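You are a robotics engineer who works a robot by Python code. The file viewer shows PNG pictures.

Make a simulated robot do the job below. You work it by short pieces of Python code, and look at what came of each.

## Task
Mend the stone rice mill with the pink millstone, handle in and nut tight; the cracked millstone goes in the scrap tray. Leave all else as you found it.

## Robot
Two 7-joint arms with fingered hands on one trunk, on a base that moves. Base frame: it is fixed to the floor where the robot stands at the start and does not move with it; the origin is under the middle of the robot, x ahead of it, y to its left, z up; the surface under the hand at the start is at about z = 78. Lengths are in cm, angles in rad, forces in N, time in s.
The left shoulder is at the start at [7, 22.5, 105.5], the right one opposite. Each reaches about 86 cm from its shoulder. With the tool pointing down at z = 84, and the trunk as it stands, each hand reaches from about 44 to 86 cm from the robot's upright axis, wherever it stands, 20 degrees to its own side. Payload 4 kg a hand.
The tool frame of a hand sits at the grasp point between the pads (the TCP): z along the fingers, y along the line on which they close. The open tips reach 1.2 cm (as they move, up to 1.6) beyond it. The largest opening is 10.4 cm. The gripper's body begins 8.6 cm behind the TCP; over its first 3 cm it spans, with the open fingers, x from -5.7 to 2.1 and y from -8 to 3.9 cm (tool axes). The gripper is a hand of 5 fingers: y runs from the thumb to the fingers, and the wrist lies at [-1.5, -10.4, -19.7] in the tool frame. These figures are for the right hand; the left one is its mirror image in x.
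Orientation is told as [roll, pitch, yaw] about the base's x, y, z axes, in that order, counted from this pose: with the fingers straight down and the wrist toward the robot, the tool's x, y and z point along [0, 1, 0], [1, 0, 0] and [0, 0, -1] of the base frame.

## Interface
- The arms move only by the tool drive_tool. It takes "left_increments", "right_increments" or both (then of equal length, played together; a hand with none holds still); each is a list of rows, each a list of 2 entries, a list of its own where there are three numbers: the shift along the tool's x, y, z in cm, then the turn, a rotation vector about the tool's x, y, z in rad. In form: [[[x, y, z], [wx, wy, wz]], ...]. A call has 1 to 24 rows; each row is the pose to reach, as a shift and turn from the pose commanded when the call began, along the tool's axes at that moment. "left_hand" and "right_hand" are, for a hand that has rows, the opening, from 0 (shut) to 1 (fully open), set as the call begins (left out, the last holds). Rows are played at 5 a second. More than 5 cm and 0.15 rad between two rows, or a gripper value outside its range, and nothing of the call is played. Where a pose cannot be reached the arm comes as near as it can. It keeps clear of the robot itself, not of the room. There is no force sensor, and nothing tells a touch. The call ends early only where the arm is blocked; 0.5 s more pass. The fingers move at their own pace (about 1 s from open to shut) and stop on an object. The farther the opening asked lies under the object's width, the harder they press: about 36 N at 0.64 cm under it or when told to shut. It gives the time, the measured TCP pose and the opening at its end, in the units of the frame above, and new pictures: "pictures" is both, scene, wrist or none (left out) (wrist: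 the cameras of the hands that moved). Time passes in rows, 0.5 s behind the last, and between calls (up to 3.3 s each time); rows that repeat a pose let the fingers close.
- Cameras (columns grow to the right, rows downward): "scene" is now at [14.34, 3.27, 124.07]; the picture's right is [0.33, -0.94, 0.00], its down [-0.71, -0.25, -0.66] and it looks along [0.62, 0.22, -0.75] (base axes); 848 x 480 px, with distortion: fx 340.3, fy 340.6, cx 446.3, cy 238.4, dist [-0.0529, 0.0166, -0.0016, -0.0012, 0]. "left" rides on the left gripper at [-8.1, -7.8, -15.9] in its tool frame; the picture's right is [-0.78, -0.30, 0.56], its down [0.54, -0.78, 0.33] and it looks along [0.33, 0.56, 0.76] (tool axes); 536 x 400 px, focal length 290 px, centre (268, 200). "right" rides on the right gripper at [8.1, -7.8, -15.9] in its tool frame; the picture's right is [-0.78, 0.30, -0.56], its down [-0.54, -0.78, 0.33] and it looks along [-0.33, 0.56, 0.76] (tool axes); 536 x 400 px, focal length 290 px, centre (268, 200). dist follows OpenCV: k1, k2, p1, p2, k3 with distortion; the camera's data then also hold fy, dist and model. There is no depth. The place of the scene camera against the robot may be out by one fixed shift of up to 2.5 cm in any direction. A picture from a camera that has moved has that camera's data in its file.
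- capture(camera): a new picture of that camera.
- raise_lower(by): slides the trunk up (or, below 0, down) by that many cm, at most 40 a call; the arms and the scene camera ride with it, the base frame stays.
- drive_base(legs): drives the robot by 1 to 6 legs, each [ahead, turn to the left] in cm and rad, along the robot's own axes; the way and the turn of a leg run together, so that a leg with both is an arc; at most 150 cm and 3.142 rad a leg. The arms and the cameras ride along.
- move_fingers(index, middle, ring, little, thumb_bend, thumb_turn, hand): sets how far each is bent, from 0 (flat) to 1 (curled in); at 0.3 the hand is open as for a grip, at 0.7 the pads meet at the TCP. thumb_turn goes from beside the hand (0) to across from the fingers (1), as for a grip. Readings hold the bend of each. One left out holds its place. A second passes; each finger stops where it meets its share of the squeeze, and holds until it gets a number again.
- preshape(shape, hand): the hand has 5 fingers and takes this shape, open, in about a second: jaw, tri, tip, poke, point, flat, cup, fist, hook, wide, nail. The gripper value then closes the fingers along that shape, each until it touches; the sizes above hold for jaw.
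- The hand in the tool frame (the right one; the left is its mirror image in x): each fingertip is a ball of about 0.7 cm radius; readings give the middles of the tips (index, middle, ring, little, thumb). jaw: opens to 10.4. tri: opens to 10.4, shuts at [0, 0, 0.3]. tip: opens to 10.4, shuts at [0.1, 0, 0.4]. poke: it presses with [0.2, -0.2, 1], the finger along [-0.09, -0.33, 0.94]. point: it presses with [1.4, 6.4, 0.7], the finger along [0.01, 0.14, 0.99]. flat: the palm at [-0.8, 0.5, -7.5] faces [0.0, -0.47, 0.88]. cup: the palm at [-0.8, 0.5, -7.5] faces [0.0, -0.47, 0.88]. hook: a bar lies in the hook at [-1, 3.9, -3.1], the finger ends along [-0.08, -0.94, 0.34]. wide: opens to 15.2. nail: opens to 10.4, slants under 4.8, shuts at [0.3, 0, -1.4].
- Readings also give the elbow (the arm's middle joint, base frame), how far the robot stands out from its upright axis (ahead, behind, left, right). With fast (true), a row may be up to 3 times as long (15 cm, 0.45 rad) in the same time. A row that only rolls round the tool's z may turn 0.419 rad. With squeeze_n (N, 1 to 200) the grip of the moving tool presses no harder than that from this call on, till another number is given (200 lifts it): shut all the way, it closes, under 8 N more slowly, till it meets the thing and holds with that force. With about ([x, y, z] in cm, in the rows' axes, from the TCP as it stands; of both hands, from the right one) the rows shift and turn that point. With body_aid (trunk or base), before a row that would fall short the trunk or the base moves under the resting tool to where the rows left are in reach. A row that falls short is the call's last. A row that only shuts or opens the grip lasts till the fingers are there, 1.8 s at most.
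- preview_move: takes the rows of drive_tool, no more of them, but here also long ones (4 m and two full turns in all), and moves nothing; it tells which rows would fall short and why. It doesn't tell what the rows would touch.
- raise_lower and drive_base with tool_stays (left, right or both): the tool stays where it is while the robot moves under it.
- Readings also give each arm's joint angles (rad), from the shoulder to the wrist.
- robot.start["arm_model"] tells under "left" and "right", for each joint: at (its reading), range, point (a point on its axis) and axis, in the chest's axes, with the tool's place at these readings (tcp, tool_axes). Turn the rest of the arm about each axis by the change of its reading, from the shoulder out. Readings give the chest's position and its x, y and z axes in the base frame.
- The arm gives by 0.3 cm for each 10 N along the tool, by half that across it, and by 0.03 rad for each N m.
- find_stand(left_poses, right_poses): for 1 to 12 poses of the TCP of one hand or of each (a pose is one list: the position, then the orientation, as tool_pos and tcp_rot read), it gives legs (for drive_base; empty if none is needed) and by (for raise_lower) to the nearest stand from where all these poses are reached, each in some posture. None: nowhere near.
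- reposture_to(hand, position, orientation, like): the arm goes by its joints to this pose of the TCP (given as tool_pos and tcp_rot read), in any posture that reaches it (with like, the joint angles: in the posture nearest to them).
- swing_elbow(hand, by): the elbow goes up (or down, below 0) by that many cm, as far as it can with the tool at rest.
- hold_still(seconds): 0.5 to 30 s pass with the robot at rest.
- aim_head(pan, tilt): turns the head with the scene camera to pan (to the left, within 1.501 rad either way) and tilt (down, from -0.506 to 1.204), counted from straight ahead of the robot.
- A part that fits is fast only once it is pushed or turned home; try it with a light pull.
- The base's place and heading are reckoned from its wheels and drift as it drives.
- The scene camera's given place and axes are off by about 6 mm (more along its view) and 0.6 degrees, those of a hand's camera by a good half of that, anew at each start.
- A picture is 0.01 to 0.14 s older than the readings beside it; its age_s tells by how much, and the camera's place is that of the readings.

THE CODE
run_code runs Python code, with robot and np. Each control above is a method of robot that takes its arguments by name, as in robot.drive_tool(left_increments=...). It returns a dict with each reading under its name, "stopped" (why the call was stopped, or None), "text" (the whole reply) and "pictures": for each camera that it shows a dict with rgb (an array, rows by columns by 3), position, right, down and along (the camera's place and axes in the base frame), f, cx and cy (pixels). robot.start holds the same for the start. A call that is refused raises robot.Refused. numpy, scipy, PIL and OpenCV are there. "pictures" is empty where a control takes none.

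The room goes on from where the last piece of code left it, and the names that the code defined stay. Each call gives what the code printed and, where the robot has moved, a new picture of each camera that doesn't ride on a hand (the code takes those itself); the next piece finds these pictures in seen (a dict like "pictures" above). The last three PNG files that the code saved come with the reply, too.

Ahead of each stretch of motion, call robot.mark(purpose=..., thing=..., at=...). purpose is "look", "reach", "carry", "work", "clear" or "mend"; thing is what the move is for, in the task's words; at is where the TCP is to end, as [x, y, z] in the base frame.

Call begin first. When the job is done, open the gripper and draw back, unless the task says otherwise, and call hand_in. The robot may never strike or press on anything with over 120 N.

Request:
begin()

```text
The code runs in /workdir/runs/start0.
clock: 0.0
left_tool_pos: [39.56, 42.14, 108.52]
left_tcp_rot: [0.002, 0.001, -0.001]
left_grip_width: 10.41
left_shape: jaw
left_bend: [0.3, 0.3, 0.3, 0.3, 0.3, 0.97]
left_fingertips: [[-0.57, 5.83, 0.3], [1.11, 5.89, 0.38], [2.84, 6.01, -0.02], [4.31, 5.7, -1.88], [0.05, -5.92, 0.24]]
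left_joint angles: [0.328, 1.653, 0.422, 1.99, 1.684, -1.634, 0.452]
left_elbow: [7.38, 55.16, 109.46]
right_tool_pos: [50.91, 1.06, 106.21]
right_tcp_rot: [0.0, 0.0, 0.0]
right_grip_width: 10.37
right_shape: jaw
right_bend: [0.3, 0.3, 0.3, 0.3, 0.3, 0.97]
right_fingertips: [[0.56, 5.83, 0.33], [-1.14, 5.91, 0.36], [-2.8, 5.95, 0.02], [-4.31, 5.73, -1.84], [0.04, -5.95, 0.24]]
right_joint angles: [1.84, 0.267, -1.237, 1.716, -1.909, 1.836, -1.799]
right_elbow: [38.31, -29.23, 114.64]
trunk travel left (down, up): [-55.0, 39.0]
robot x, y, heading: [-0.36, -0.37, -0.004]
stands out: [58.5, 27.0, 62.1, 35.9]
chest position: [0.02, -0.05, 105.44]
chest axes: [[1.0, 0.0, -0.0001], [0.0, 1.0, -0.0002], [0.0001, 0.0002, 1.0]]
head pan, tilt: [0.335, 0.848]
at 0 s; pictures: scene
```

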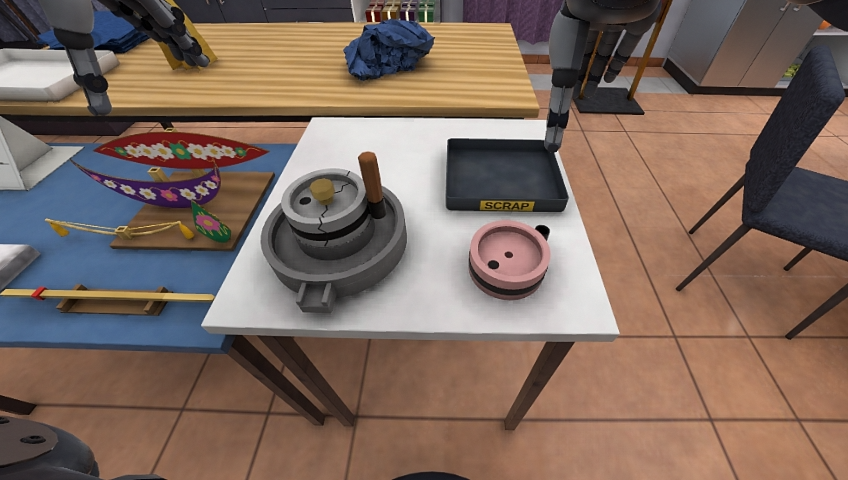

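```python
import cv2, json
from PIL import Image
s=robot.start
print(s.keys())
print(s['arm_model'])
p=s['pictures']['scene']
print({k:v for k,v in p.items() if k!='rgb'})
def save(name,rgb,box=None,k=1):
    im=Image.fromarray(np.asarray(rgb).astype(np.uint8))
    if box: im=im.crop(box)
    im=im.resize((int(im.width*k),int(im.height*k)),Image.LANCZOS if k!=1 else Image.NEAREST)
    im.save(name)
save('a.png',p['rgb'],(240,120,600,340),4)
l=robot.capture(camera='left'); r=robot.capture(camera='right')
print(l['text'])
save('l.png',l['pictures']['left']['rgb'],k=2);save('r.png',r['pictures']['right']['rgb'],k=2)
for c in (l['pictures']['left'],r['pictures']['right']): print({k:v for k,v in c.items() if k!='rgb'})
```

```text
dict_keys(['stopped', 'text', 'clock', 'left_tool_pos', 'left_tcp_rot', 'left_grip_width', 'left_shape', 'left_bend', 'left_fingertips', 'left_joint angles', 'left_elbow', 'right_tool_pos', 'right_tcp_rot', 'right_grip_width', 'right_shape', 'right_bend', 'right_fingertips', 'right_joint angles', 'right_elbow', 'trunk travel left (down, up)', 'robot x, y, heading', 'stands out', 'chest position', 'chest axes', 'head pan, tilt', 'pictures', 'arm_model'])
{'left': {'at': [0.32795, 1.65248, 0.42167, 1.9895, 1.68442, -1.63276, 0.45169], 'range': [[-1.15192, 2.96706], [-0.40143, 2.56563], [-2.56563, 2.56563], [0.03491, 2.51327], [-2.86234, 2.86234], [-2.00713, 2.00713], [-3.00197, 3.00197]], 'point': [[6.98, 15.48, 0.01], [6.98, 22.48, 0.01], [6.72, 32.35, 0.78], [7.58, 55.3, 3.93], [14.87, 52.77, 10.47], [29.2, 43.58, 22.91], [32.51, 43.58, 18.52]], 'axis': [[0.0, -1.0, -0.0002], [0.9467, -0.0001, 0.3222], [0.0263, -0.9967, -0.0774], [0.6806, 0.0745, -0.7289], [-0.6796, 0.4359, -0.59], [-0.3491, -0.8996, -0.2624], [-0.6018, 0.0005, 0.7987]], 'slides':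 [False, False, False, False, False, False, False], 'tcp': [39.64, 42.07, 3.19], 'tool_axes': [[0.0005, 1.0, -0.0003], [1.0, -0.0005, 0.0], [0.0, -0.0003, -1.0]]}, 'right': {'at': [1.8394, 0.26721, -1.23726, 1.71618, -1.90956, 1.83574, -1.79978], 'range': [[-1.15192, 2.96706], [-0.40143, 2.56563], [-2.56563, 2.56563], [0.03491, 2.51327], [-2.86234, 2.86234], [-2.00713, 2.00713], [-3.00197, 3.00197]], 'point': [[6.98, -15.52, 0.0], [6.98, -22.52, 0.0], [16.19, -25.13, 2.54], [37.98, -29.41, 9.22], [40.03, -20.35, 13.22], [40.4, -0.53, 20.4], [43.71, -0.53, 16.01]], 'axis': [[0.0, -1.0, -0.0002], [0.2655, 0.0002, -0.9641], [0.9299, -0.2641, 0.2561], [-0.3343, -0.316, 0.8879], [0.0173, 0.9399, 0.3409], [-0.7777, 0.2269, -0.5862], [0.6019, 0.0001, -0.7985]], 'slides': [False, False, False, False, False, False, False], 'tcp': [50.84, 0.97, 0.68], 'tool_axes': [[-0.0001, 1.0, 0.0], [1.0, 0.0001, 0.0002], [0.0002, 0.0, -1.0]]}}
{'position': array([ 14.34,   3.27, 124.07]), 'right': array([ 3.292e-01, -9.443e-01,  1.000e-04]), 'down': array([-0.7088, -0.2472, -0.6607]), 'along': array([ 0.6239,  0.2174, -0.7507]), 'f': 340.3, 'cx': 446.3, 'cy': 238.4, 'fy': 340.6, 'dist': array([-0.0529,  0.0166, -0.0016, -0.0012,  0.    ]), 'model': 'radial', 'age_s': 0.027}
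taken
{'position': array([ 31.92,  34.  , 124.47]), 'right': array([-0.2968, -0.776 , -0.5566]), 'down': array([-0.7764,  0.5354, -0.3324]), 'along': array([ 0.556 ,  0.3334, -0.7613]), 'f': 290.2, 'cx': 268.0, 'cy': 200.0, 'age_s': 0.019}
{'position': array([ 43.1 ,   9.11, 122.04]), 'right': array([ 0.2968, -0.7754,  0.5573]), 'down': array([-0.7769, -0.5354, -0.3312]), 'along': array([ 0.5553, -0.3347, -0.7613]), 'f': 290.2, 'cx': 268.0, 'cy': 200.0, 'age_s': 0.039}
at 0 s; pictures: a.png, l.png, r.png
```

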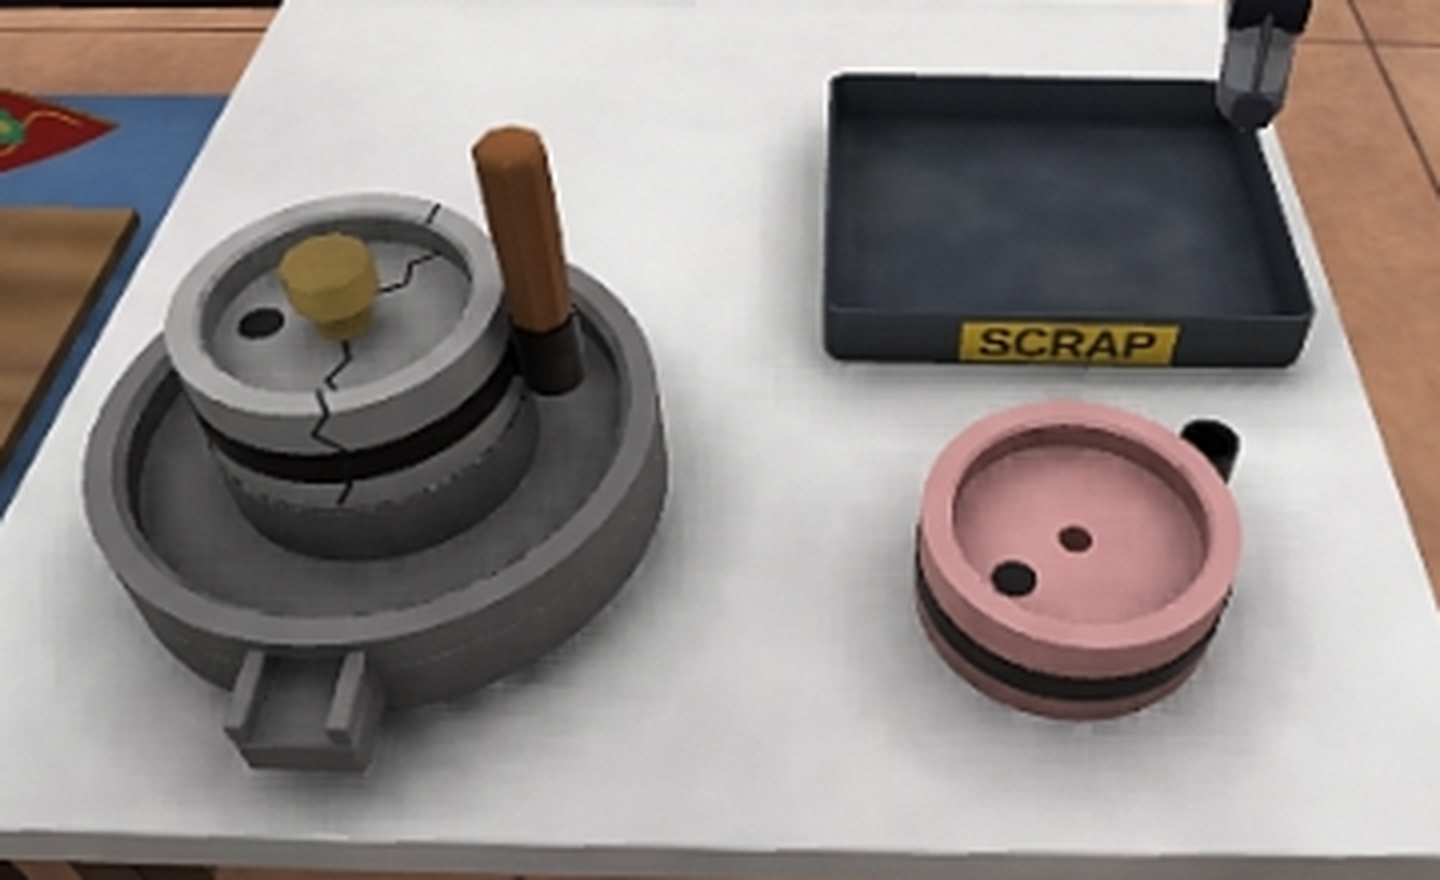

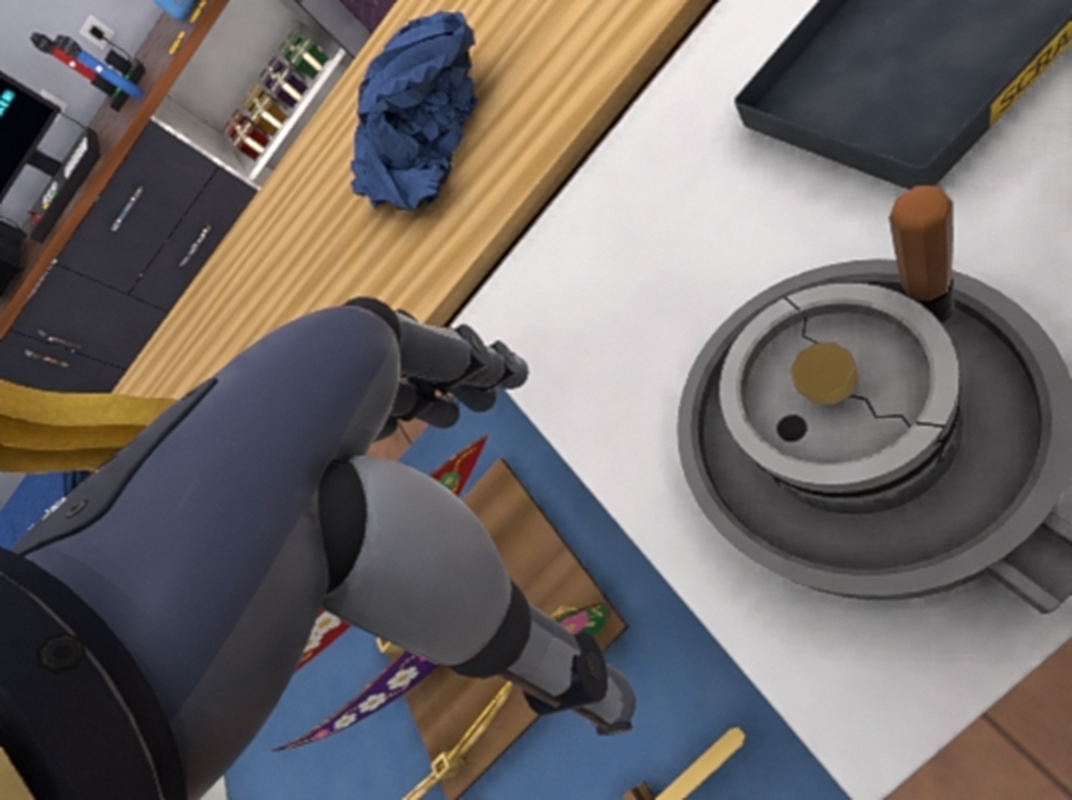

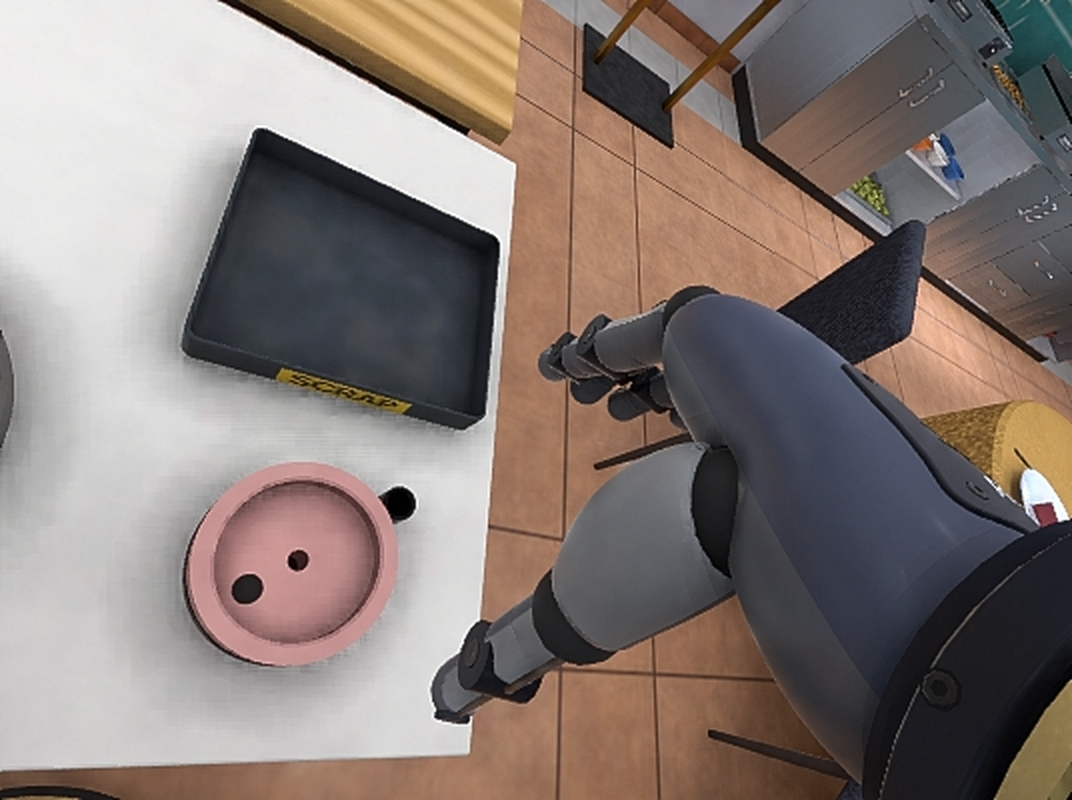

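```python
from scipy.spatial.transform import Rotation as Rot
from scipy.optimize import least_squares
S0=p; L0=l['pictures']['left']; R0=r['pictures']['right']
def ray(c,u,v):
    fy=c.get('fy',c['f'])
    if 'dist' in c and c['dist'] is not None:
        K=np.array([[c['f'],0,c['cx']],[0,fy,c['cy']],[0,0,1.]])
        x,y=cv2.undistortPoints(np.array([[[u,v]]],float),K,np.array(c['dist'],float))[0,0]
    else: x,y=(u-c['cx'])/c['f'],(v-c['cy'])/fy
    d=np.array(c['right'])*x+np.array(c['down'])*y+np.array(c['along'])
    return np.array(c['position'],float),d/np.linalg.norm(d)
def proj(c,P):
    P=np.atleast_2d(P)-np.array(c['position'])
    z=P@np.array(c['along']); x=P@np.array(c['right'])/z; y=P@np.array(c['down'])/z
    if 'dist' in c and c['dist'] is not None:
        k1,k2,p1,p2,k3=c['dist']; r2=x*x+y*y; g=1+k1*r2+k2*r2*r2+k3*r2**3
        x,y=x*g+2*p1*x*y+p2*(r2+2*x*x),y*g+p1*(r2+2*y*y)+2*p2*x*y
    return np.stack([c['cx']+c['f']*x,c['cy']+c.get('fy',c['f'])*y],1)
def onz(c,u,v,z):
    o,d=ray(c,u,v); return o+d*(z-o[2])/d[2]
def tri(*obs):
    A=np.zeros((3,3));b=np.zeros(3);rs=[]
    for c,u,v in obs:
        o,d=ray(c,u,v);M=np.eye(3)-np.outer(d,d);A+=M;b+=M@o;rs.append((o,M))
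    P=np.linalg.solve(A,b)
    return P.round(2),[round(float(np.linalg.norm(M@(P-o))),2) for o,M in rs]
def crop(name,c,box,k,grid=True,pts=None):
    im=np.asarray(c['rgb']).astype(np.uint8)
    x0,y0,x1,y1=box
    a=cv2.resize(im[y0:y1,x0:x1],None,fx=k,fy=k,interpolation=cv2.INTER_CUBIC).copy()
    if grid:
        for x in range((x0+9)//10*10,x1,10):
            X=int((x-x0+.5)*k); cv2.line(a,(X,0),(X,8),(255,0,0),1)
            if x%20==0: cv2.putText(a,str(x),(X-12,20),0,.4,(255,0,0),1)
        for y in range((y0+9)//10*10,y1,10):
            Y=int((y-y0+.5)*k); cv2.line(a,(0,Y),(8,Y),(255,0,0),1)
            if y%20==0: cv2.putText(a,str(y),(10,Y+4),0,.4,(255,0,0),1)
    if pts is not None:
        for q in pts:
            cv2.circle(a,(int((q[0]-x0+.5)*k),int((q[1]-y0+.5)*k)),1,(0,255,0),-1)
    Image.fromarray(a).save(name)
crop('a.png',S0,(250,140,420,320),6)
crop('l.png',L0,(330,80,536,320),5)
crop('r.png',R0,(80,215,230,345),7)
```

```text
at 0 s; pictures: a.png, l.png, r.png
```

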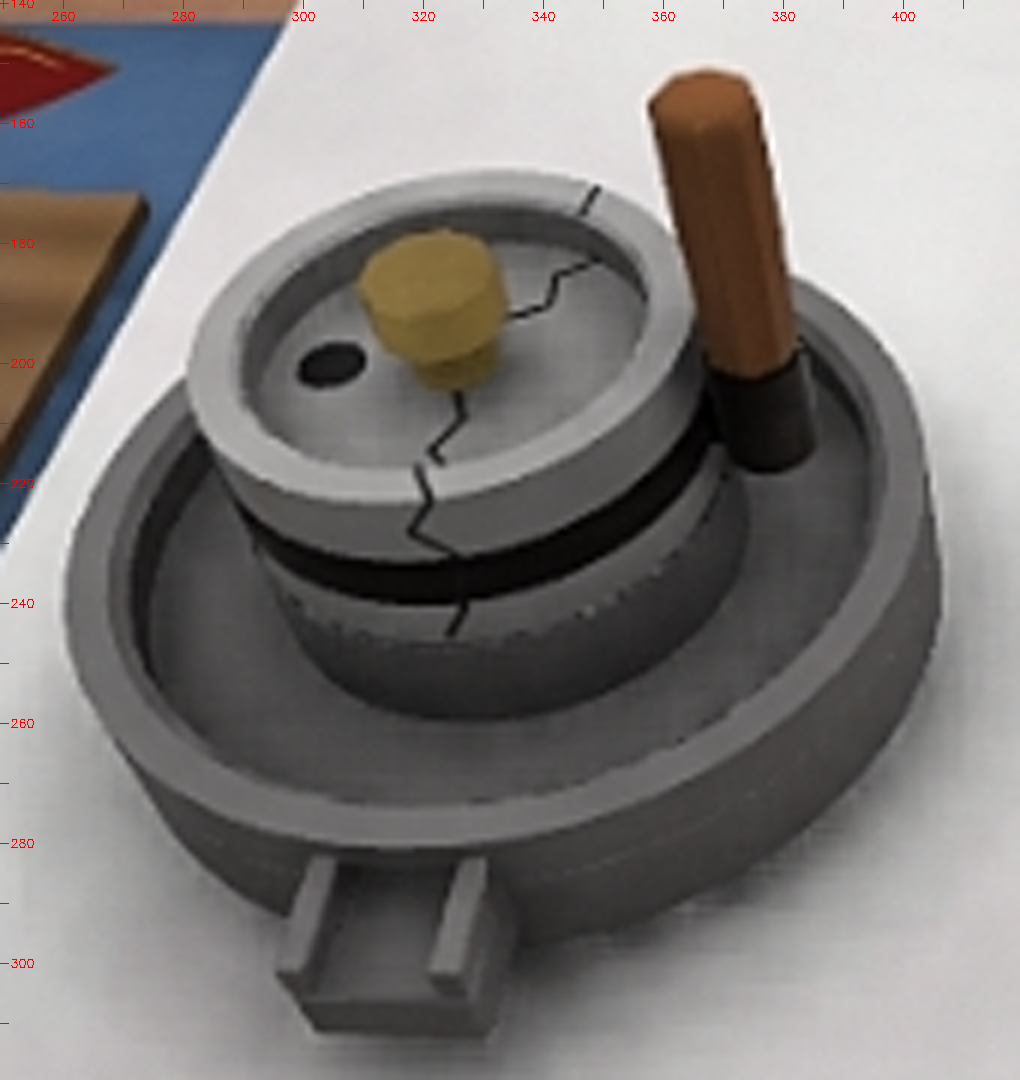

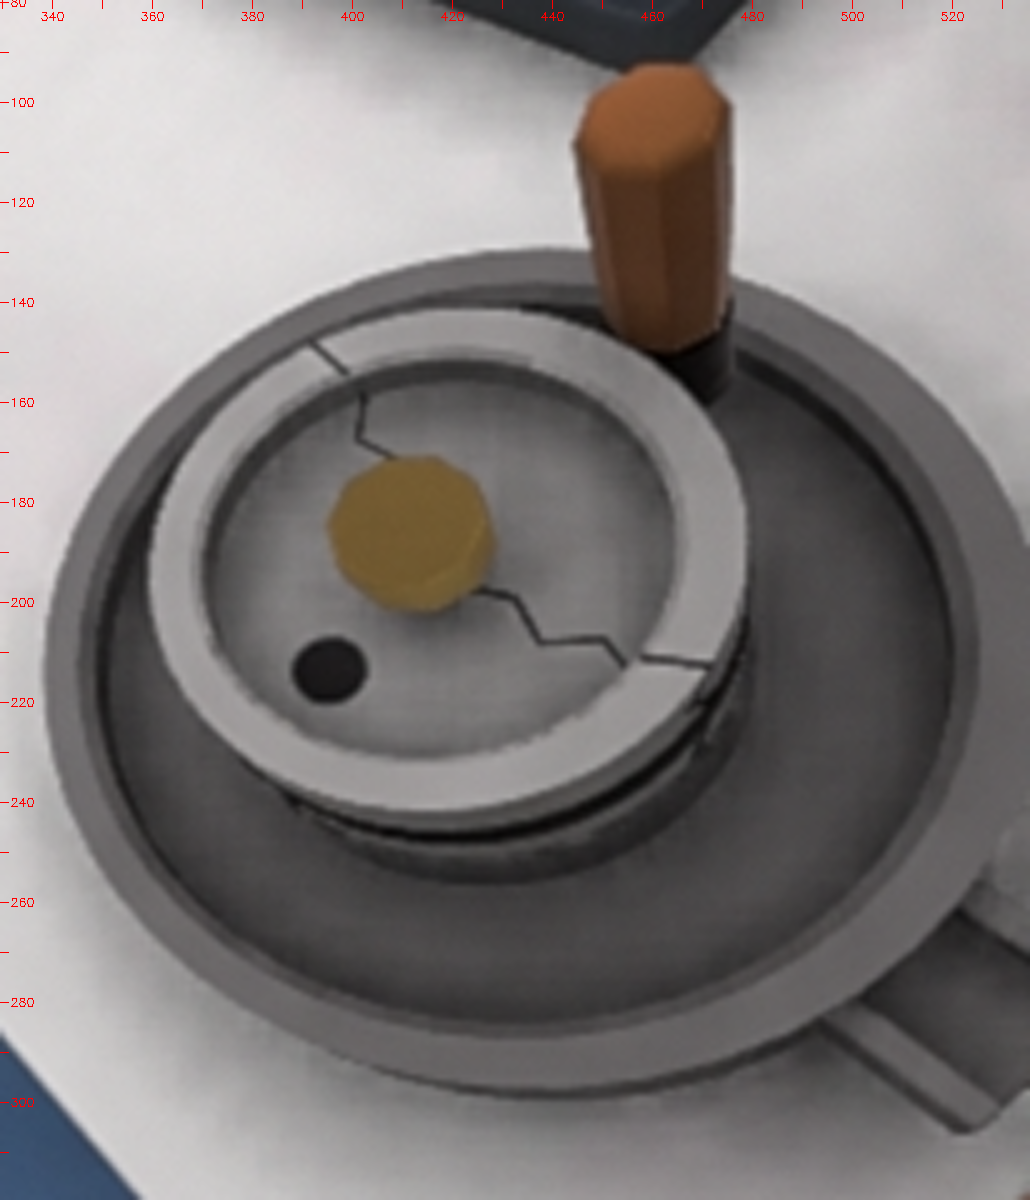

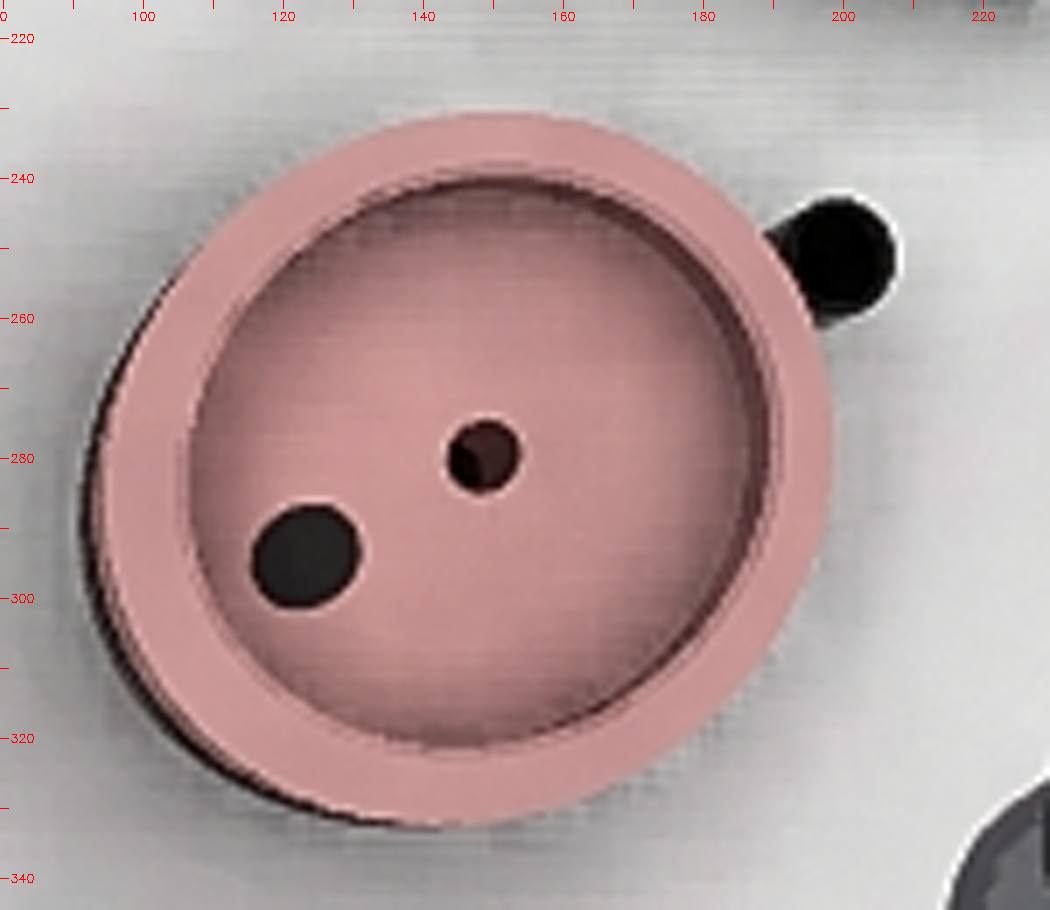

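```python
crop('a.png',S0,(430,110,630,345),5)
crop('l.png',L0,(350,0,536,110),6)
crop('r.png',R0,(80,50,270,230),6)
```

```text
at 0 s; pictures: a.png, l.png, r.png
```

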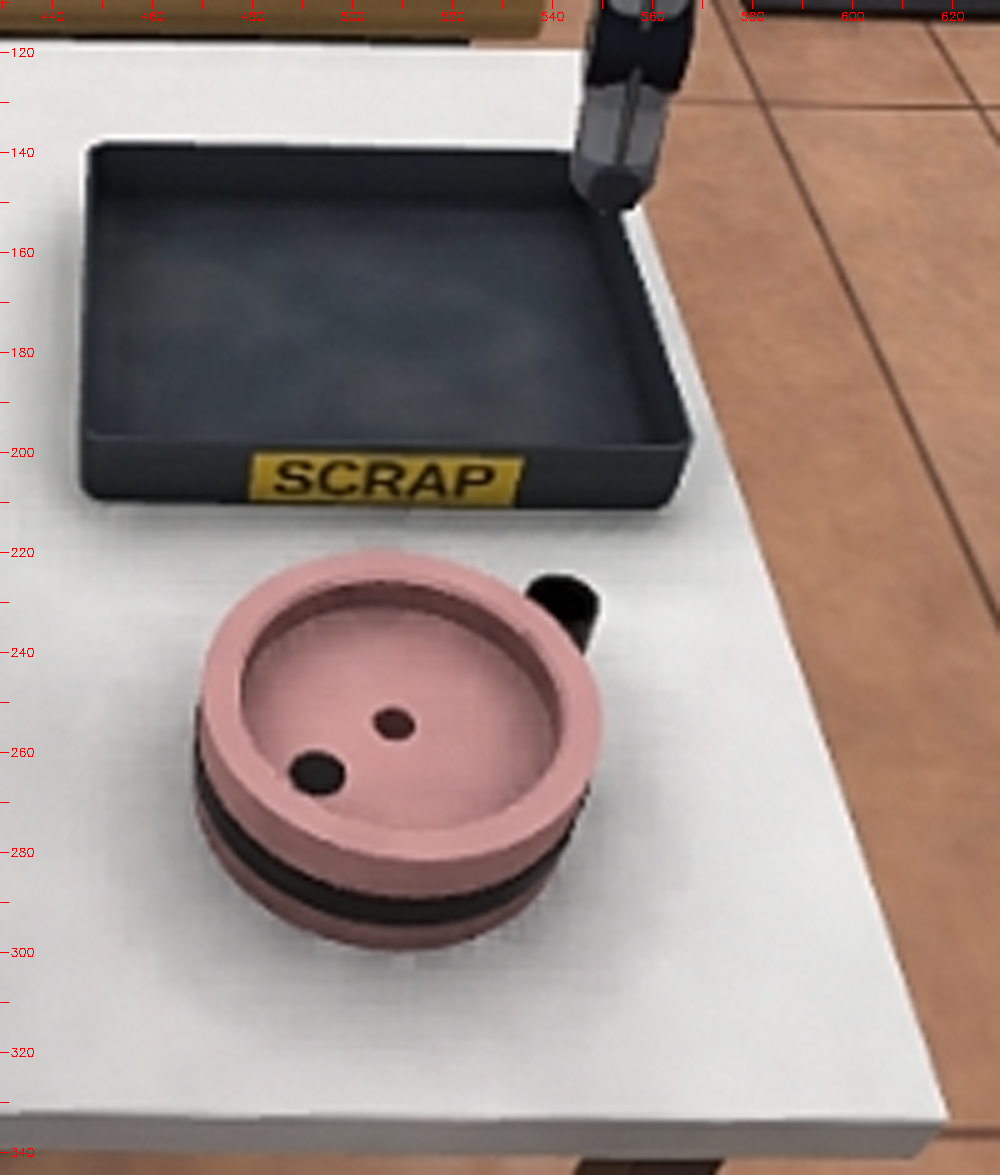

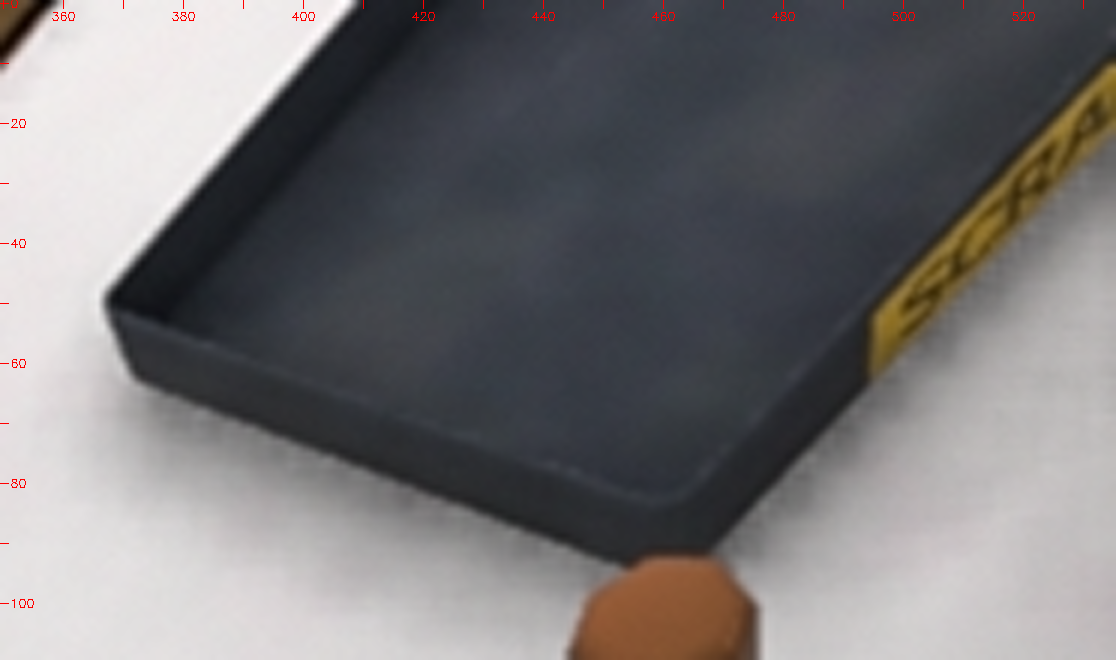

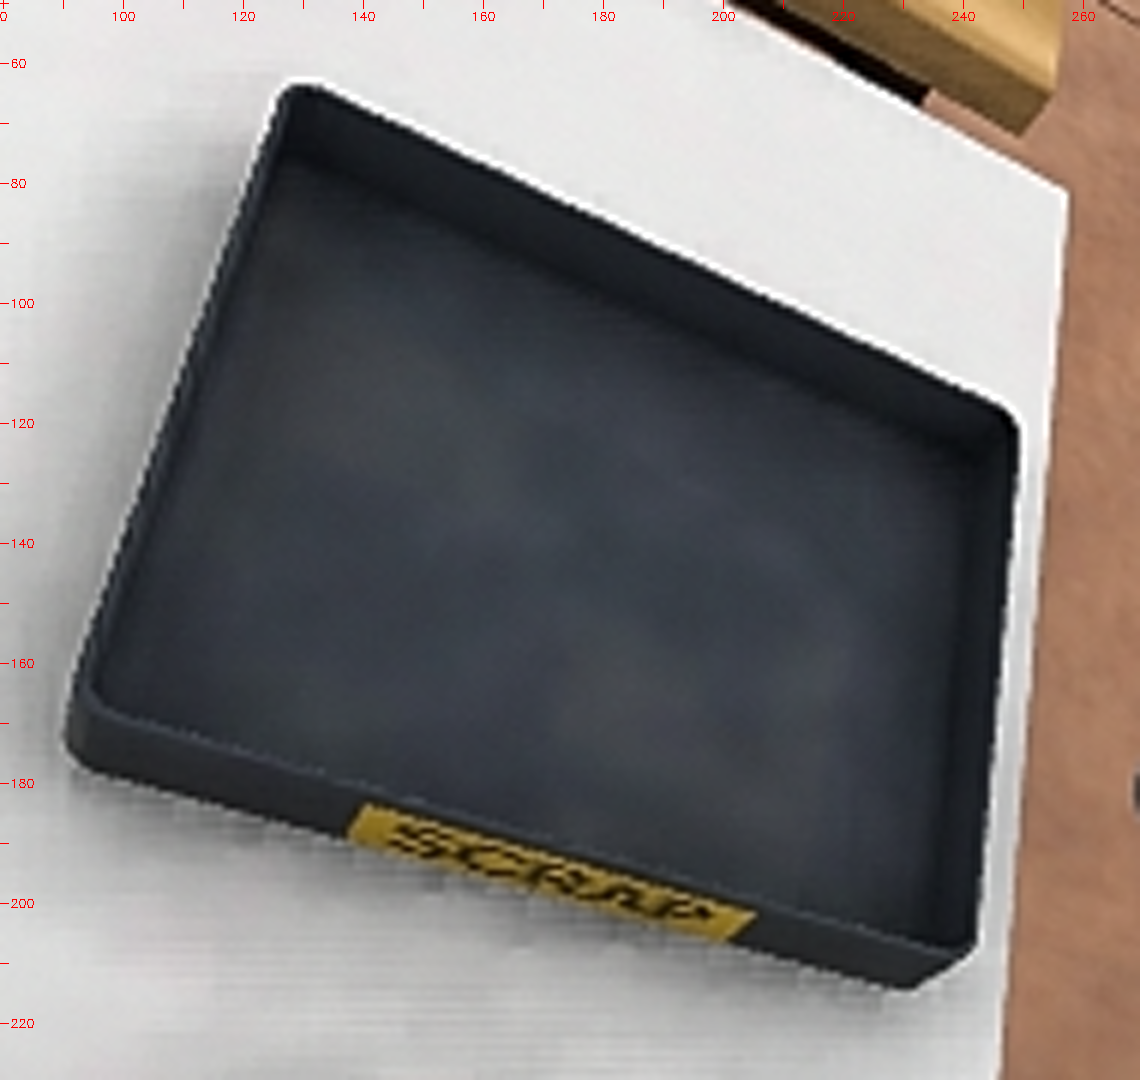

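```python
obs={
'labTL':dict(S=(479.9,200.1),R=(140.2,183.3),L=(494.5,52.2)),
'labBL':dict(S=(479.1,209.7),R=(137.2,189.2),L=(494.5,62.8)),
'labTR':dict(S=(534.7,200.9),R=(205.7,201.5)),
'labBR':dict(S=(532.7,210.5),R=(200.7,206.5)),
'trayFL':dict(S=(447.9,138.7),R=(127.5,64.2),L=(367,49.5)),
'pinkC':dict(S=(508.3,254.1),R=(148.6,279.6)),
'pinkF':dict(S=(492.9,264.1),R=(123.2,293.9)),
'pinkS':dict(S=(541.9,229.5),R=(199.2,251.4)),
'tabNR':dict(S=(619.1,333.5),R=(234.7,375.7)),
'greyF':dict(S=(304.8,200.2),L=(395.3,213.5)),
'crFO':dict(S=(349.2,170.7),L=(391.7,147.9)),
'crFI':dict(S=(346.5,175.2),L=(399.3,154.3)),
'crNI':dict(S=(319.2,217),L=(457.7,210.9)),
'crNO':dict(S=(321.3,223),L=(471.7,212.5)),
'nut':dict(S=(320.8,184.8),L=(410.1,184.5)),
'handle':dict(S=(366.5,156.2),L=(459.9,103.1)),
}
cams0=dict(S=S0,L=L0,R=R0)
for k,o in obs.items(): print(k,tri(*[(cams0[c],*uv) for c,uv in o.items()]))
def adj(c,x):
    c=dict(c); Rr=Rot.from_rotvec(x[3:6]).as_matrix()
    c['position']=np.array(c['position'])+x[:3]
    for a in('right','down','along'): c[a]=Rr@np.array(c[a])
    return c
names=list(obs)
X0=np.concatenate([np.zeros(18)]+[tri(*[(cams0[c],*uv) for c,uv in obs[k].items()])[0] for k in names])
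def res(x):
    cs={n:adj(cams0[n],x[6*i:6*i+6]) for i,n in enumerate('SLR')}
    r=[x[0:3]/1.3,x[3:6]/0.008,x[6:9]/0.25,x[9:12]/0.005,x[12:15]/0.25,x[15:18]/0.005]
    P=x[18:].reshape(-1,3)
    for k,q in zip(names,P):
        for c,uv in obs[k].items(): r.append((proj(cs[c],q)[0]-uv)/0.5)
    d=dict(zip(names,P))
    r.append(np.array([d['labTL'][2]-d['labTR'][2],d['labBL'][2]-d['labBR'][2],d['crFO'][2]-d['crNO'][2],d['crFI'][2]-d['crNI'][2],d['pinkC'][2]-d['pinkF'][2]])/0.05)
    return np.concatenate(r)
sol=least_squares(res,X0); x=sol.x
print(sol.cost, x[:18].reshape(3,6).round(3))
for k,q in zip(names,x[18:].reshape(-1,3)): print(k,q.round(2))
S1,L1,R1=[adj(cams0[n],x[6*i:6*i+6]) for i,n in enumerate('SLR')]
print(proj(S1,[44.96,1.10,105.97]),proj(S0,[44.96,1.10,105.97]))
print(proj(S1,[39.56-5.92,42.19,108.28]),proj(S0,[39.56-5.92,42.19,108.28]))
crop('a.png',S0,(520,0,680,170),5); crop('l.png',S0,(40,0,230,130),5)
```

```text
labTL (array([61.66, 11.64, 81.65]), [1.49, 1.15, 0.36])
labBL (array([61.68, 11.57, 79.28]), [1.56, 1.16, 0.43])
labTR (array([65.36,  2.17, 80.82]), [1.09, 1.09])
labBR (array([65.49,  2.05, 78.22]), [1.12, 1.12])
trayFL (array([77.09, 23.18, 82.98]), [1.55, 1.22, 0.42])
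pinkC (array([51.15,  4.03, 80.56]), [1.19, 1.19])
pinkF (array([48.38,  5.89, 80.41]), [1.22, 1.22])
pinkS (array([57.31, -0.19, 81.88]), [1.08, 1.08])
tabNR (array([ 45.06, -15.17,  76.31]), [1.03, 1.03])
greyF (array([43.82, 35.07, 90.38]), [1.15, 1.15])
crFO (array([50.51, 31.21, 91.96]), [1.03, 1.03])
crFI (array([49.28, 30.98, 91.99]), [0.97, 0.97])
crNI (array([40.53, 30.05, 91.53]), [1.09, 1.09])
crNO (array([39.75, 29.2 , 91.44]), [1.14, 1.14])
nut (array([44.78, 32.14, 93.29]), [1.01, 1.01])
handle (array([46.97, 25.24, 98.21]), [0.84, 0.84])
6.109004619334081 [[ 1.599e+00 -1.806e+00 -6.770e-01 -3.000e-03 -1.000e-03 -5.000e-03]
 [ 2.300e-02  5.900e-02 -3.500e-02 -1.000e-03  2.000e-03  4.000e-03]
 [-8.200e-02  8.000e-03  6.000e-02  2.000e-03 -0.000e+00 -3.000e-03]]
labTL [62.89 10.76 80.33]
labBL [62.89 10.69 77.94]
labTR [66.1   1.02 80.33]
labBR [66.07  0.91 77.94]
trayFL [79.28 22.69 81.25]
pinkC [51.37  3.   81.01]
pinkF [48.61  4.85 81.01]
pinkS [57.69 -1.26 81.83]
tabNR [ 45.18 -15.73  77.12]
greyF [45.77 34.75 87.94]
crFO [53.04 30.67 89.39]
crFI [51.68 30.42 89.45]
crNI [42.14 29.35 89.44]
crNO [41.32 28.44 89.39]
nut [46.8  31.62 90.97]
handle [49.07 24.19 96.21]
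[[551.33556651 141.0598035 ]] [[572.89093163 142.00364581]]
[[ 99.40183621 104.8161887 ]] [[136.87260173 106.91656688]]
at 0 s; pictures: a.png, l.png
```

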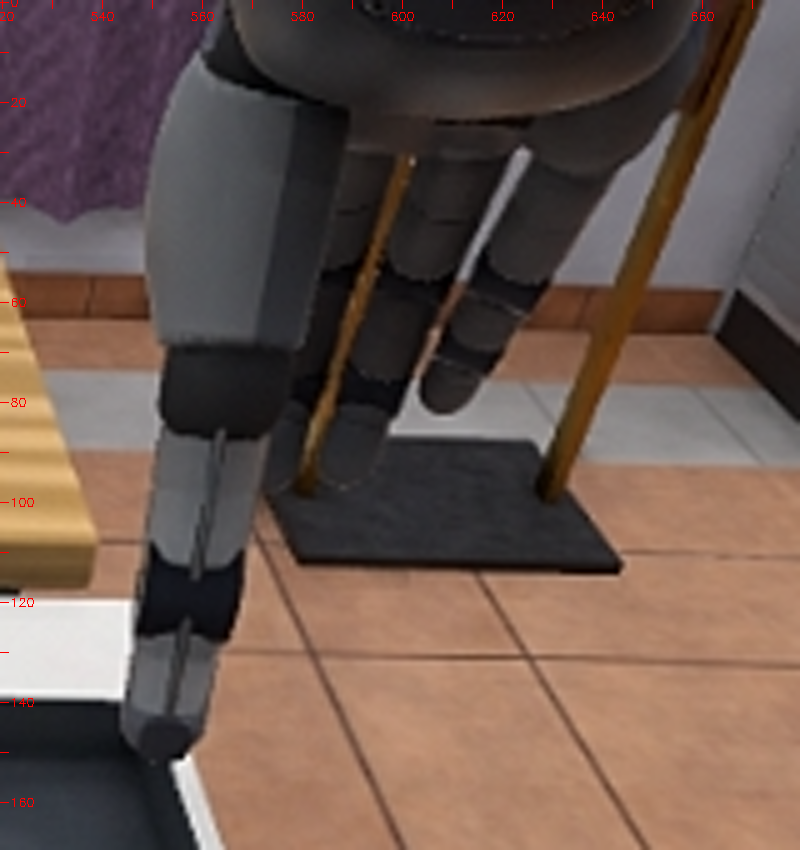

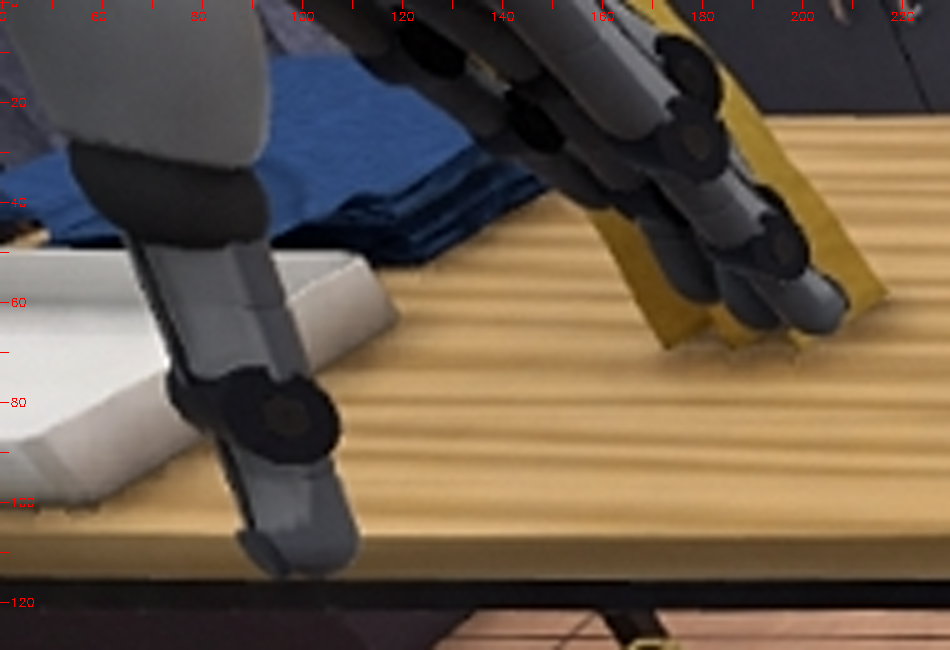

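```python
B0=np.array([[0,1,0],[1,0,0],[0,0,-1.]]).T
def Rtool(rpy): return Rot.from_euler('xyz',rpy).as_matrix()@B0
def rpy_of(Rm): return Rot.from_matrix(Rm@B0.T).as_euler('xyz')
def tips(rd,h): return np.array(rd[h+'_tool_pos'])+np.array(rd[h+'_fingertips'])@Rtool(rd[h+'_tcp_rot']).T
tl,tr=tips(s,'left'),tips(s,'right')
anch=[(tr[4],(552.5,143)),(tl[4],(101,105.3)),(tl[0],(202.5,60.5)),(tr[3],(608.7,77))]
def res2(x):
    c=adj(S0,x[:6])
    return np.concatenate([res(x)]+[(proj(c,P)[0]-uv)/1.0 for P,uv in anch]+[[(x[18+3*names.index('tabNR')+2]-77.7)/0.6]])
sol=least_squares(res2,x); x=sol.x
print(sol.cost, x[:18].reshape(3,6).round(4)); print(sol.fun[-9:].round(1))
for k,q in zip(names,x[18:].reshape(-1,3)): print(k,q.round(2))
S1,L1,R1=[adj(cams0[n],x[6*i:6*i+6]) for i,n in enumerate('SLR')]
xS=x[:6].copy()
def cp(x0,y0,k,pts): return [(x0+X/k-.5,y0+Y/k-.5) for X,Y in pts]
def fitcirc(sets,c0):
    def f(q):
        r=[]
        for c,pts in sets:
            for u,v in pts:
                P=onz(c,u,v,q[2]); r.append(np.hypot(*(P[:2]-q[:2]))-q[3])
        return r
    so=least_squares(f,c0); return so.x.round(2),np.round(np.std(so.fun),3)
gS=cp(250,140,6,[(186,370),(230,270),(350,195),(500,171),(620,195),(697,300),(640,400),(520,475),(370,502),(250,475)])
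gL=cp(330,80,5,[(149,580),(200,430),(311,342),(460,307),(620,345),(720,440),(748,540),(711,665),(600,765),(430,811),(270,770),(180,680)])
print('grey rim',fitcirc([(S1,gS),(L1,gL)],[47,31,89,6]))
gSi=cp(250,140,6,[(238,365),(300,262),(480,203),(582,214),(650,295),(580,400),(418,465),(300,455)])
gLi=cp(330,80,5,[(196,575),(250,440),(349,374),(460,357),(600,400),(677,530),(641,657),(560,725),(425,759),(270,710)])
print('grey rim in',fitcirc([(S1,gSi),(L1,gLi)],[47,31,89,6]))
pS=cp(430,110,5,[(200,690),(250,595),(380,549),(527,597),(603,710),(560,810),(420,861),(270,810)])
pR=cp(80,215,7,[(101,470),(180,265),(320,155),(500,112),(660,150),(765,232),(834,430),(770,625),(620,775),(440,826),(240,765),(130,620)])
print('pink rim',fitcirc([(S1,pS),(R1,pR)],[51,3,82,6]))
bS=cp(250,140,6,[(65,590),(110,460),(186,377),(800,275),(900,370),(927,480),(870,630),(700,775),(550,830),(400,848),(230,810),(110,715)])
bL=cp(330,80,5,[(45,660),(120,470),(300,310),(550,247),(735,275),(900,360),(1025,530),(950,905),(820,1015),(560,1087),(300,1030),(110,870)])
print('basin rim',fitcirc([(S1,bS),(L1,bL)],[47,31,82,10]))
for nm,uv in dict(NL=(202,325),NR=(619.1,333.5),FL=(312,117)).items(): print(nm,onz(S1,*uv,77.6).round(1))
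print('FR',onz(R1,257.5,81.5,77.6))
for X,Y in [(288,88),(1018,412),(975,948),(92,700)]: print('tray',onz(R1,*cp(80,50,6,[(X,Y)])[0],81).round(1))
```

```text
7.3705715310934 [[ 1.5477e+00 -1.6776e+00 -5.3550e-01 -4.7000e-03 -2.2000e-03 -5.1000e-03]
 [-4.7900e-02  5.6700e-02  3.1600e-02 -1.9000e-03  1.0000e-03  4.2000e-03]
 [-1.3470e-01  3.5700e-02  1.7830e-01  1.6000e-03 -4.0000e-04 -2.7000e-03]]
[-0.6 -0.4 -0.   0.4 -0.2 -0.3  0.8  0.1 -0.5]
labTL [62.75 10.77 80.61]
labBL [62.76 10.7  78.23]
labTR [65.96  1.06 80.61]
labBR [65.93  0.96 78.23]
trayFL [79.08 22.66 81.52]
pinkC [51.29  3.03 81.26]
pinkF [48.53  4.88 81.26]
pinkS [57.59 -1.2  82.11]
tabNR [ 45.12 -15.65  77.39]
greyF [45.67 34.7  88.18]
crFO [52.92 30.64 89.62]
crFI [51.56 30.39 89.68]
crNI [42.05 29.32 89.68]
crNO [41.24 28.42 89.62]
nut [46.69 31.58 91.2 ]
handle [48.95 24.19 96.43]
grey rim (array([46.66, 31.55, 89.7 ,  6.26]), np.float64(0.063))
grey rim in (array([46.66, 31.56, 89.57,  5.05]), np.float64(0.084))
pink rim (array([51.32,  3.05, 82.68,  6.24]), np.float64(0.073))
basin rim (array([46.59, 31.38, 83.5 , 11.47]), np.float64(0.091))
NL [25.9 43.3 77.6]
NR [ 45.  -15.6  77.6]
FL [83.1 62.1 77.6]
FR [102.48817164   2.97560628  77.6       ]
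tray [79.5 22.8 81. ]
tray [87.2  1.3 81. ]
tray [68.5 -4.9 81. ]
tray [61.3 16.6 81. ]
at 0 s; pictures: none, as the robot has not moved
```

```python
AM=s['arm_model']
def fk(h,q,chest=None):
    m=AM[h]; T=np.eye(4); pts=[]
    for i in range(7):
        a=np.array(m['axis'][i]);a=a/np.linalg.norm(a);pt=np.array(m['point'][i])
        pts.append(T[:3,:3]@pt+T[:3,3])
        Ri=Rot.from_rotvec(a*(q[i]-m['at'][i])).as_matrix()
        Ti=np.eye(4);Ti[:3,:3]=Ri;Ti[:3,3]=pt-Ri@pt;T=T@Ti
    ch=np.array(s['chest position']) if chest is None else chest
    return T[:3,:3]@np.array(m['tcp'])+T[:3,3]+ch, T[:3,:3]@np.array(m['tool_axes']).T, np.array(pts)+ch
def ik(h,P,Rm,q0,w=0.02):
    rg=np.array(AM[h]['range']); q0=np.clip(q0,rg[:,0]+.051,rg[:,1]-.051)
    def f(q):
        p_,R_,_=fk(h,q); return np.concatenate([(p_-P)/10,Rot.from_matrix(R_@Rm.T).as_rotvec(),w*(q-q0)])
    so=least_squares(f,q0,bounds=(rg[:,0]+.05,rg[:,1]-.05)); return so.x,np.linalg.norm(so.fun[:6])
last=dict(s)
cmd={h:(np.array(s[h+'_tool_pos'],float),Rtool(s[h+'_tcp_rot'])) for h in('left','right')}
def Ry(y): return Rtool([0,0,y])
def rows_for(h,poses):
    p0,R0_=cmd[h]
    return [[(R0_.T@(np.array(P)-p0)).tolist(),Rot.from_matrix(R0_.T@Rm).as_rotvec().tolist()] for P,Rm in poses]
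N=np.array([46.68,31.56,90.5])
for sgn in(1,-1):
    poses=[(N+[0,0,5],Ry(0)),(N,Ry(0))]+[(N,Ry(sgn*a)) for a in np.arange(.3,3.4,.3)]
    print(sgn,robot.preview_move(left_increments=rows_for('left',poses))['text'])
for sgn in(1,-1):
    q=np.array(s['left_joint angles'])
    for a in np.arange(0,3.4,.3):
        q,e=ik('left',N,Ry(sgn*a),q); print(round(sgn*a,1),q.round(2),round(e,3),fk('left',q)[2][3].round(0))
```

```text
1 left hand would fall short: row 10, 11, 12, 13 (row 10: joint 2, 7 at its end (1 is at the shoulder); short by 0.1 cm and 0.07 rad; another posture of the arm reaches the last pose; with body_aid the robot looks for a place from which the rows are in reach)
left fingertips at the last pose, as now bent (base frame): [[41.0, 31.1, 90.4], [41.1, 29.5, 90.3], [41.3, 27.8, 90.7], [41.8, 26.3, 92.6], [52.6, 32.4, 90.5]]
-1 left hand would fall short: row 13 (row 13: joint 2, 7 at its end (1 is at the shoulder); short by 0.1 cm and 0.646 rad; another posture of the arm reaches the last pose; with body_aid the robot looks for a place from which the rows are in reach)
left fingertips at the last pose, as now bent (base frame): [[41.2, 33.0, 90.4], [40.8, 31.3, 90.3], [40.4, 29.7, 90.7], [40.5, 28.1, 92.6], [52.6, 30.5, 90.5]]
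0.0 [-0.41  1.9   0.44  2.24  1.28 -0.97  1.  ] 0.001 [ 13.  53. 115.]
0.3 [-0.48  2.02  0.49  2.27  1.19 -1.11  1.43] 0.0 [ 16.  52. 118.]
0.6 [-0.55  2.16  0.54  2.26  1.23 -1.25  1.78] 0.0 [ 18.  49. 121.]
0.9 [-0.61  2.3   0.58  2.21  1.35 -1.37  2.07] 0.0 [ 21.  46. 123.]
1.2 [-0.67  2.41  0.61  2.12  1.5  -1.48  2.31] 0.0 [ 24.  44. 124.]
1.5 [-0.72  2.49  0.62  2.01  1.67 -1.56  2.51] 0.0 [ 26.  42. 125.]
1.8 [-0.79  2.52  0.67  1.88  1.81 -1.67  2.7 ] 0.0 [ 28.  41. 124.]
2.1 [-0.87  2.52  0.73  1.76  1.93 -1.77  2.9 ] 0.0 [ 29.  41. 122.]
2.4 [-0.89  2.52  0.69  1.62  2.11 -1.79  2.95] 0.109 [ 29.  41. 122.]
2.7 [-0.86  2.52  0.57  1.51  2.32 -1.75  2.95] 0.257 [ 29.  41. 122.]
3.0 [-0.81  2.52  0.41  1.45  2.57 -1.68  2.95] 0.395 [ 28.  41. 123.]
3.3 [-0.76  2.52  0.23  1.44  2.81 -1.6   2.95] 0.521 [ 27.  41. 124.]
-0.0 [-0.41  1.9   0.44  2.24  1.28 -0.97  1.  ] 0.001 [ 13.  53. 115.]
-0.3 [-0.41  1.81  0.45  2.17  1.47 -0.89  0.51] 0.001 [ 12.  54. 113.]
-0.6 [-0.47  1.78  0.52  2.07  1.76 -0.86 -0.  ] 0.001 [ 12.  54. 112.]
-0.9 [-0.6   1.81  0.61  1.95  2.05 -0.91 -0.49] 0.001 [ 13.  54. 112.]
-1.2 [-0.73  1.88  0.71  1.83  2.28 -1.03 -0.91] 0.0 [ 16.  53. 113.]
-1.5 [-0.84  1.96  0.79  1.7   2.43 -1.19 -1.26] 0.0 [ 18.  52. 114.]
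-1.8 [-0.94  2.06  0.84  1.59  2.5  -1.36 -1.54] 0.0 [ 21.  51. 114.]
-2.1 [-1.01  2.15  0.89  1.5   2.52 -1.53 -1.79] 0.0 [ 24.  49. 115.]
-2.4 [-1.05  2.23  0.91  1.43  2.5  -1.68 -2.03] 0.0 [ 26.  47. 115.]
-2.7 [-1.08  2.31  0.94  1.4   2.43 -1.8  -2.26] 0.0 [ 28.  46. 115.]
-3.0 [-1.1   2.36  0.95  1.41  2.33 -1.89 -2.48] 0.0 [ 29.  44. 116.]
-3.3 [-1.1   2.4   0.97  1.46  2.22 -1.95 -2.7 ] 0.0 [ 30.  43. 116.]
at 0 s; pictures: scene
```

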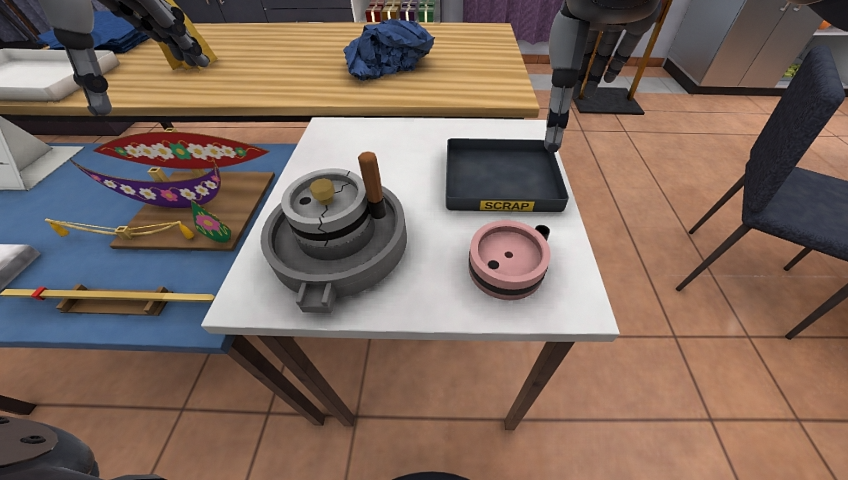

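```python
crop('l.png',L0,(385,85,490,210),9); crop('a.png',S0,(300,145,392,225),11)
for X,Y in [(573,147),(588,100),(640,63),(695,63),(731,105),(718,140),(660,175),(612,175)]:
    P=onz(L1,*cp(330,80,5,[(X,Y)])[0],96.2); d=P[:2]-[48.95,24.19]; print('h',P.round(2),np.hypot(*d).round(2),np.degrees(np.arctan2(d[1],d[0])).round(0))
for nm,P,y in [('handle',[48.95,24.19,94.4],.7),('psock',[57.6,-1.2,87.4],.7),('psock',[57.6,-1.2,87.4],.3),('mill',[46.7,31.5,87],.8),('mill',[46.7,31.5,87],.3),('mill',[46.7,31.5,87],0),('mill',[46.7,31.5,95],0),('tray',[74,9,80.5],.5),('pink',[51.3,3,80],.9)]:
    q,e=ik('right',np.array(P),Ry(y),np.array(s['right_joint angles'])); print(nm,y,q.round(2),round(e,3),fk('right',q)[2][3].round(0))
```

```text
h [49.51 25.38 96.2 ] 1.32 65.0
h [50.23 24.62 96.2 ] 1.35 18.0
h [50.29 23.55 96.2 ] 1.48 -25.0
h [49.6  22.95 96.2 ] 1.4 -62.0
h [48.39 23.1  96.2 ] 1.23 -117.0
h [47.91 23.66 96.2 ] 1.17 -153.0
h [47.94 24.72 96.2 ] 1.14 152.0
h [48.5  25.27 96.2 ] 1.17 113.0
handle 0.7 [ 1.65 -0.2  -1.38  1.32 -2.02  1.32 -2.29] 0.0 [ 39. -14. 108.]
psock 0.7 [ 1.44  0.49 -1.35  1.68 -1.97  1.17 -2.64] 0.001 [ 37. -36. 102.]
psock 0.3 [ 1.5   0.44 -1.43  1.74 -2.16  1.34 -2.12] 0.0 [ 38. -35. 104.]
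mill 0.8 [ 1.59 -0.35 -1.57  1.18 -2.03  1.06 -2.29] 0.062 [ 37.  -9. 106.]
mill 0.3 [ 1.57 -0.35 -1.57  1.27 -2.22  1.23 -1.73] 0.223 [ 37.  -9. 105.]
mill 0 [ 1.57 -0.35 -1.57  1.29 -2.24  1.31 -1.46] 0.346 [ 37.  -9. 105.]
mill 0 [ 1.83 -0.35 -1.57  1.27 -1.99  1.28 -1.47] 0.346 [ 36.  -9. 113.]
tray 0.5 [ 1.48 -0.21 -1.6   0.42 -1.72  0.83 -2.95] 0.028 [ 39. -14. 103.]
pink 0.9 [ 1.35  0.47 -1.48  1.81 -2.06  1.03 -2.63] 0.001 [ 37. -36.  99.]
at 0 s; pictures: l.png, a.png
```

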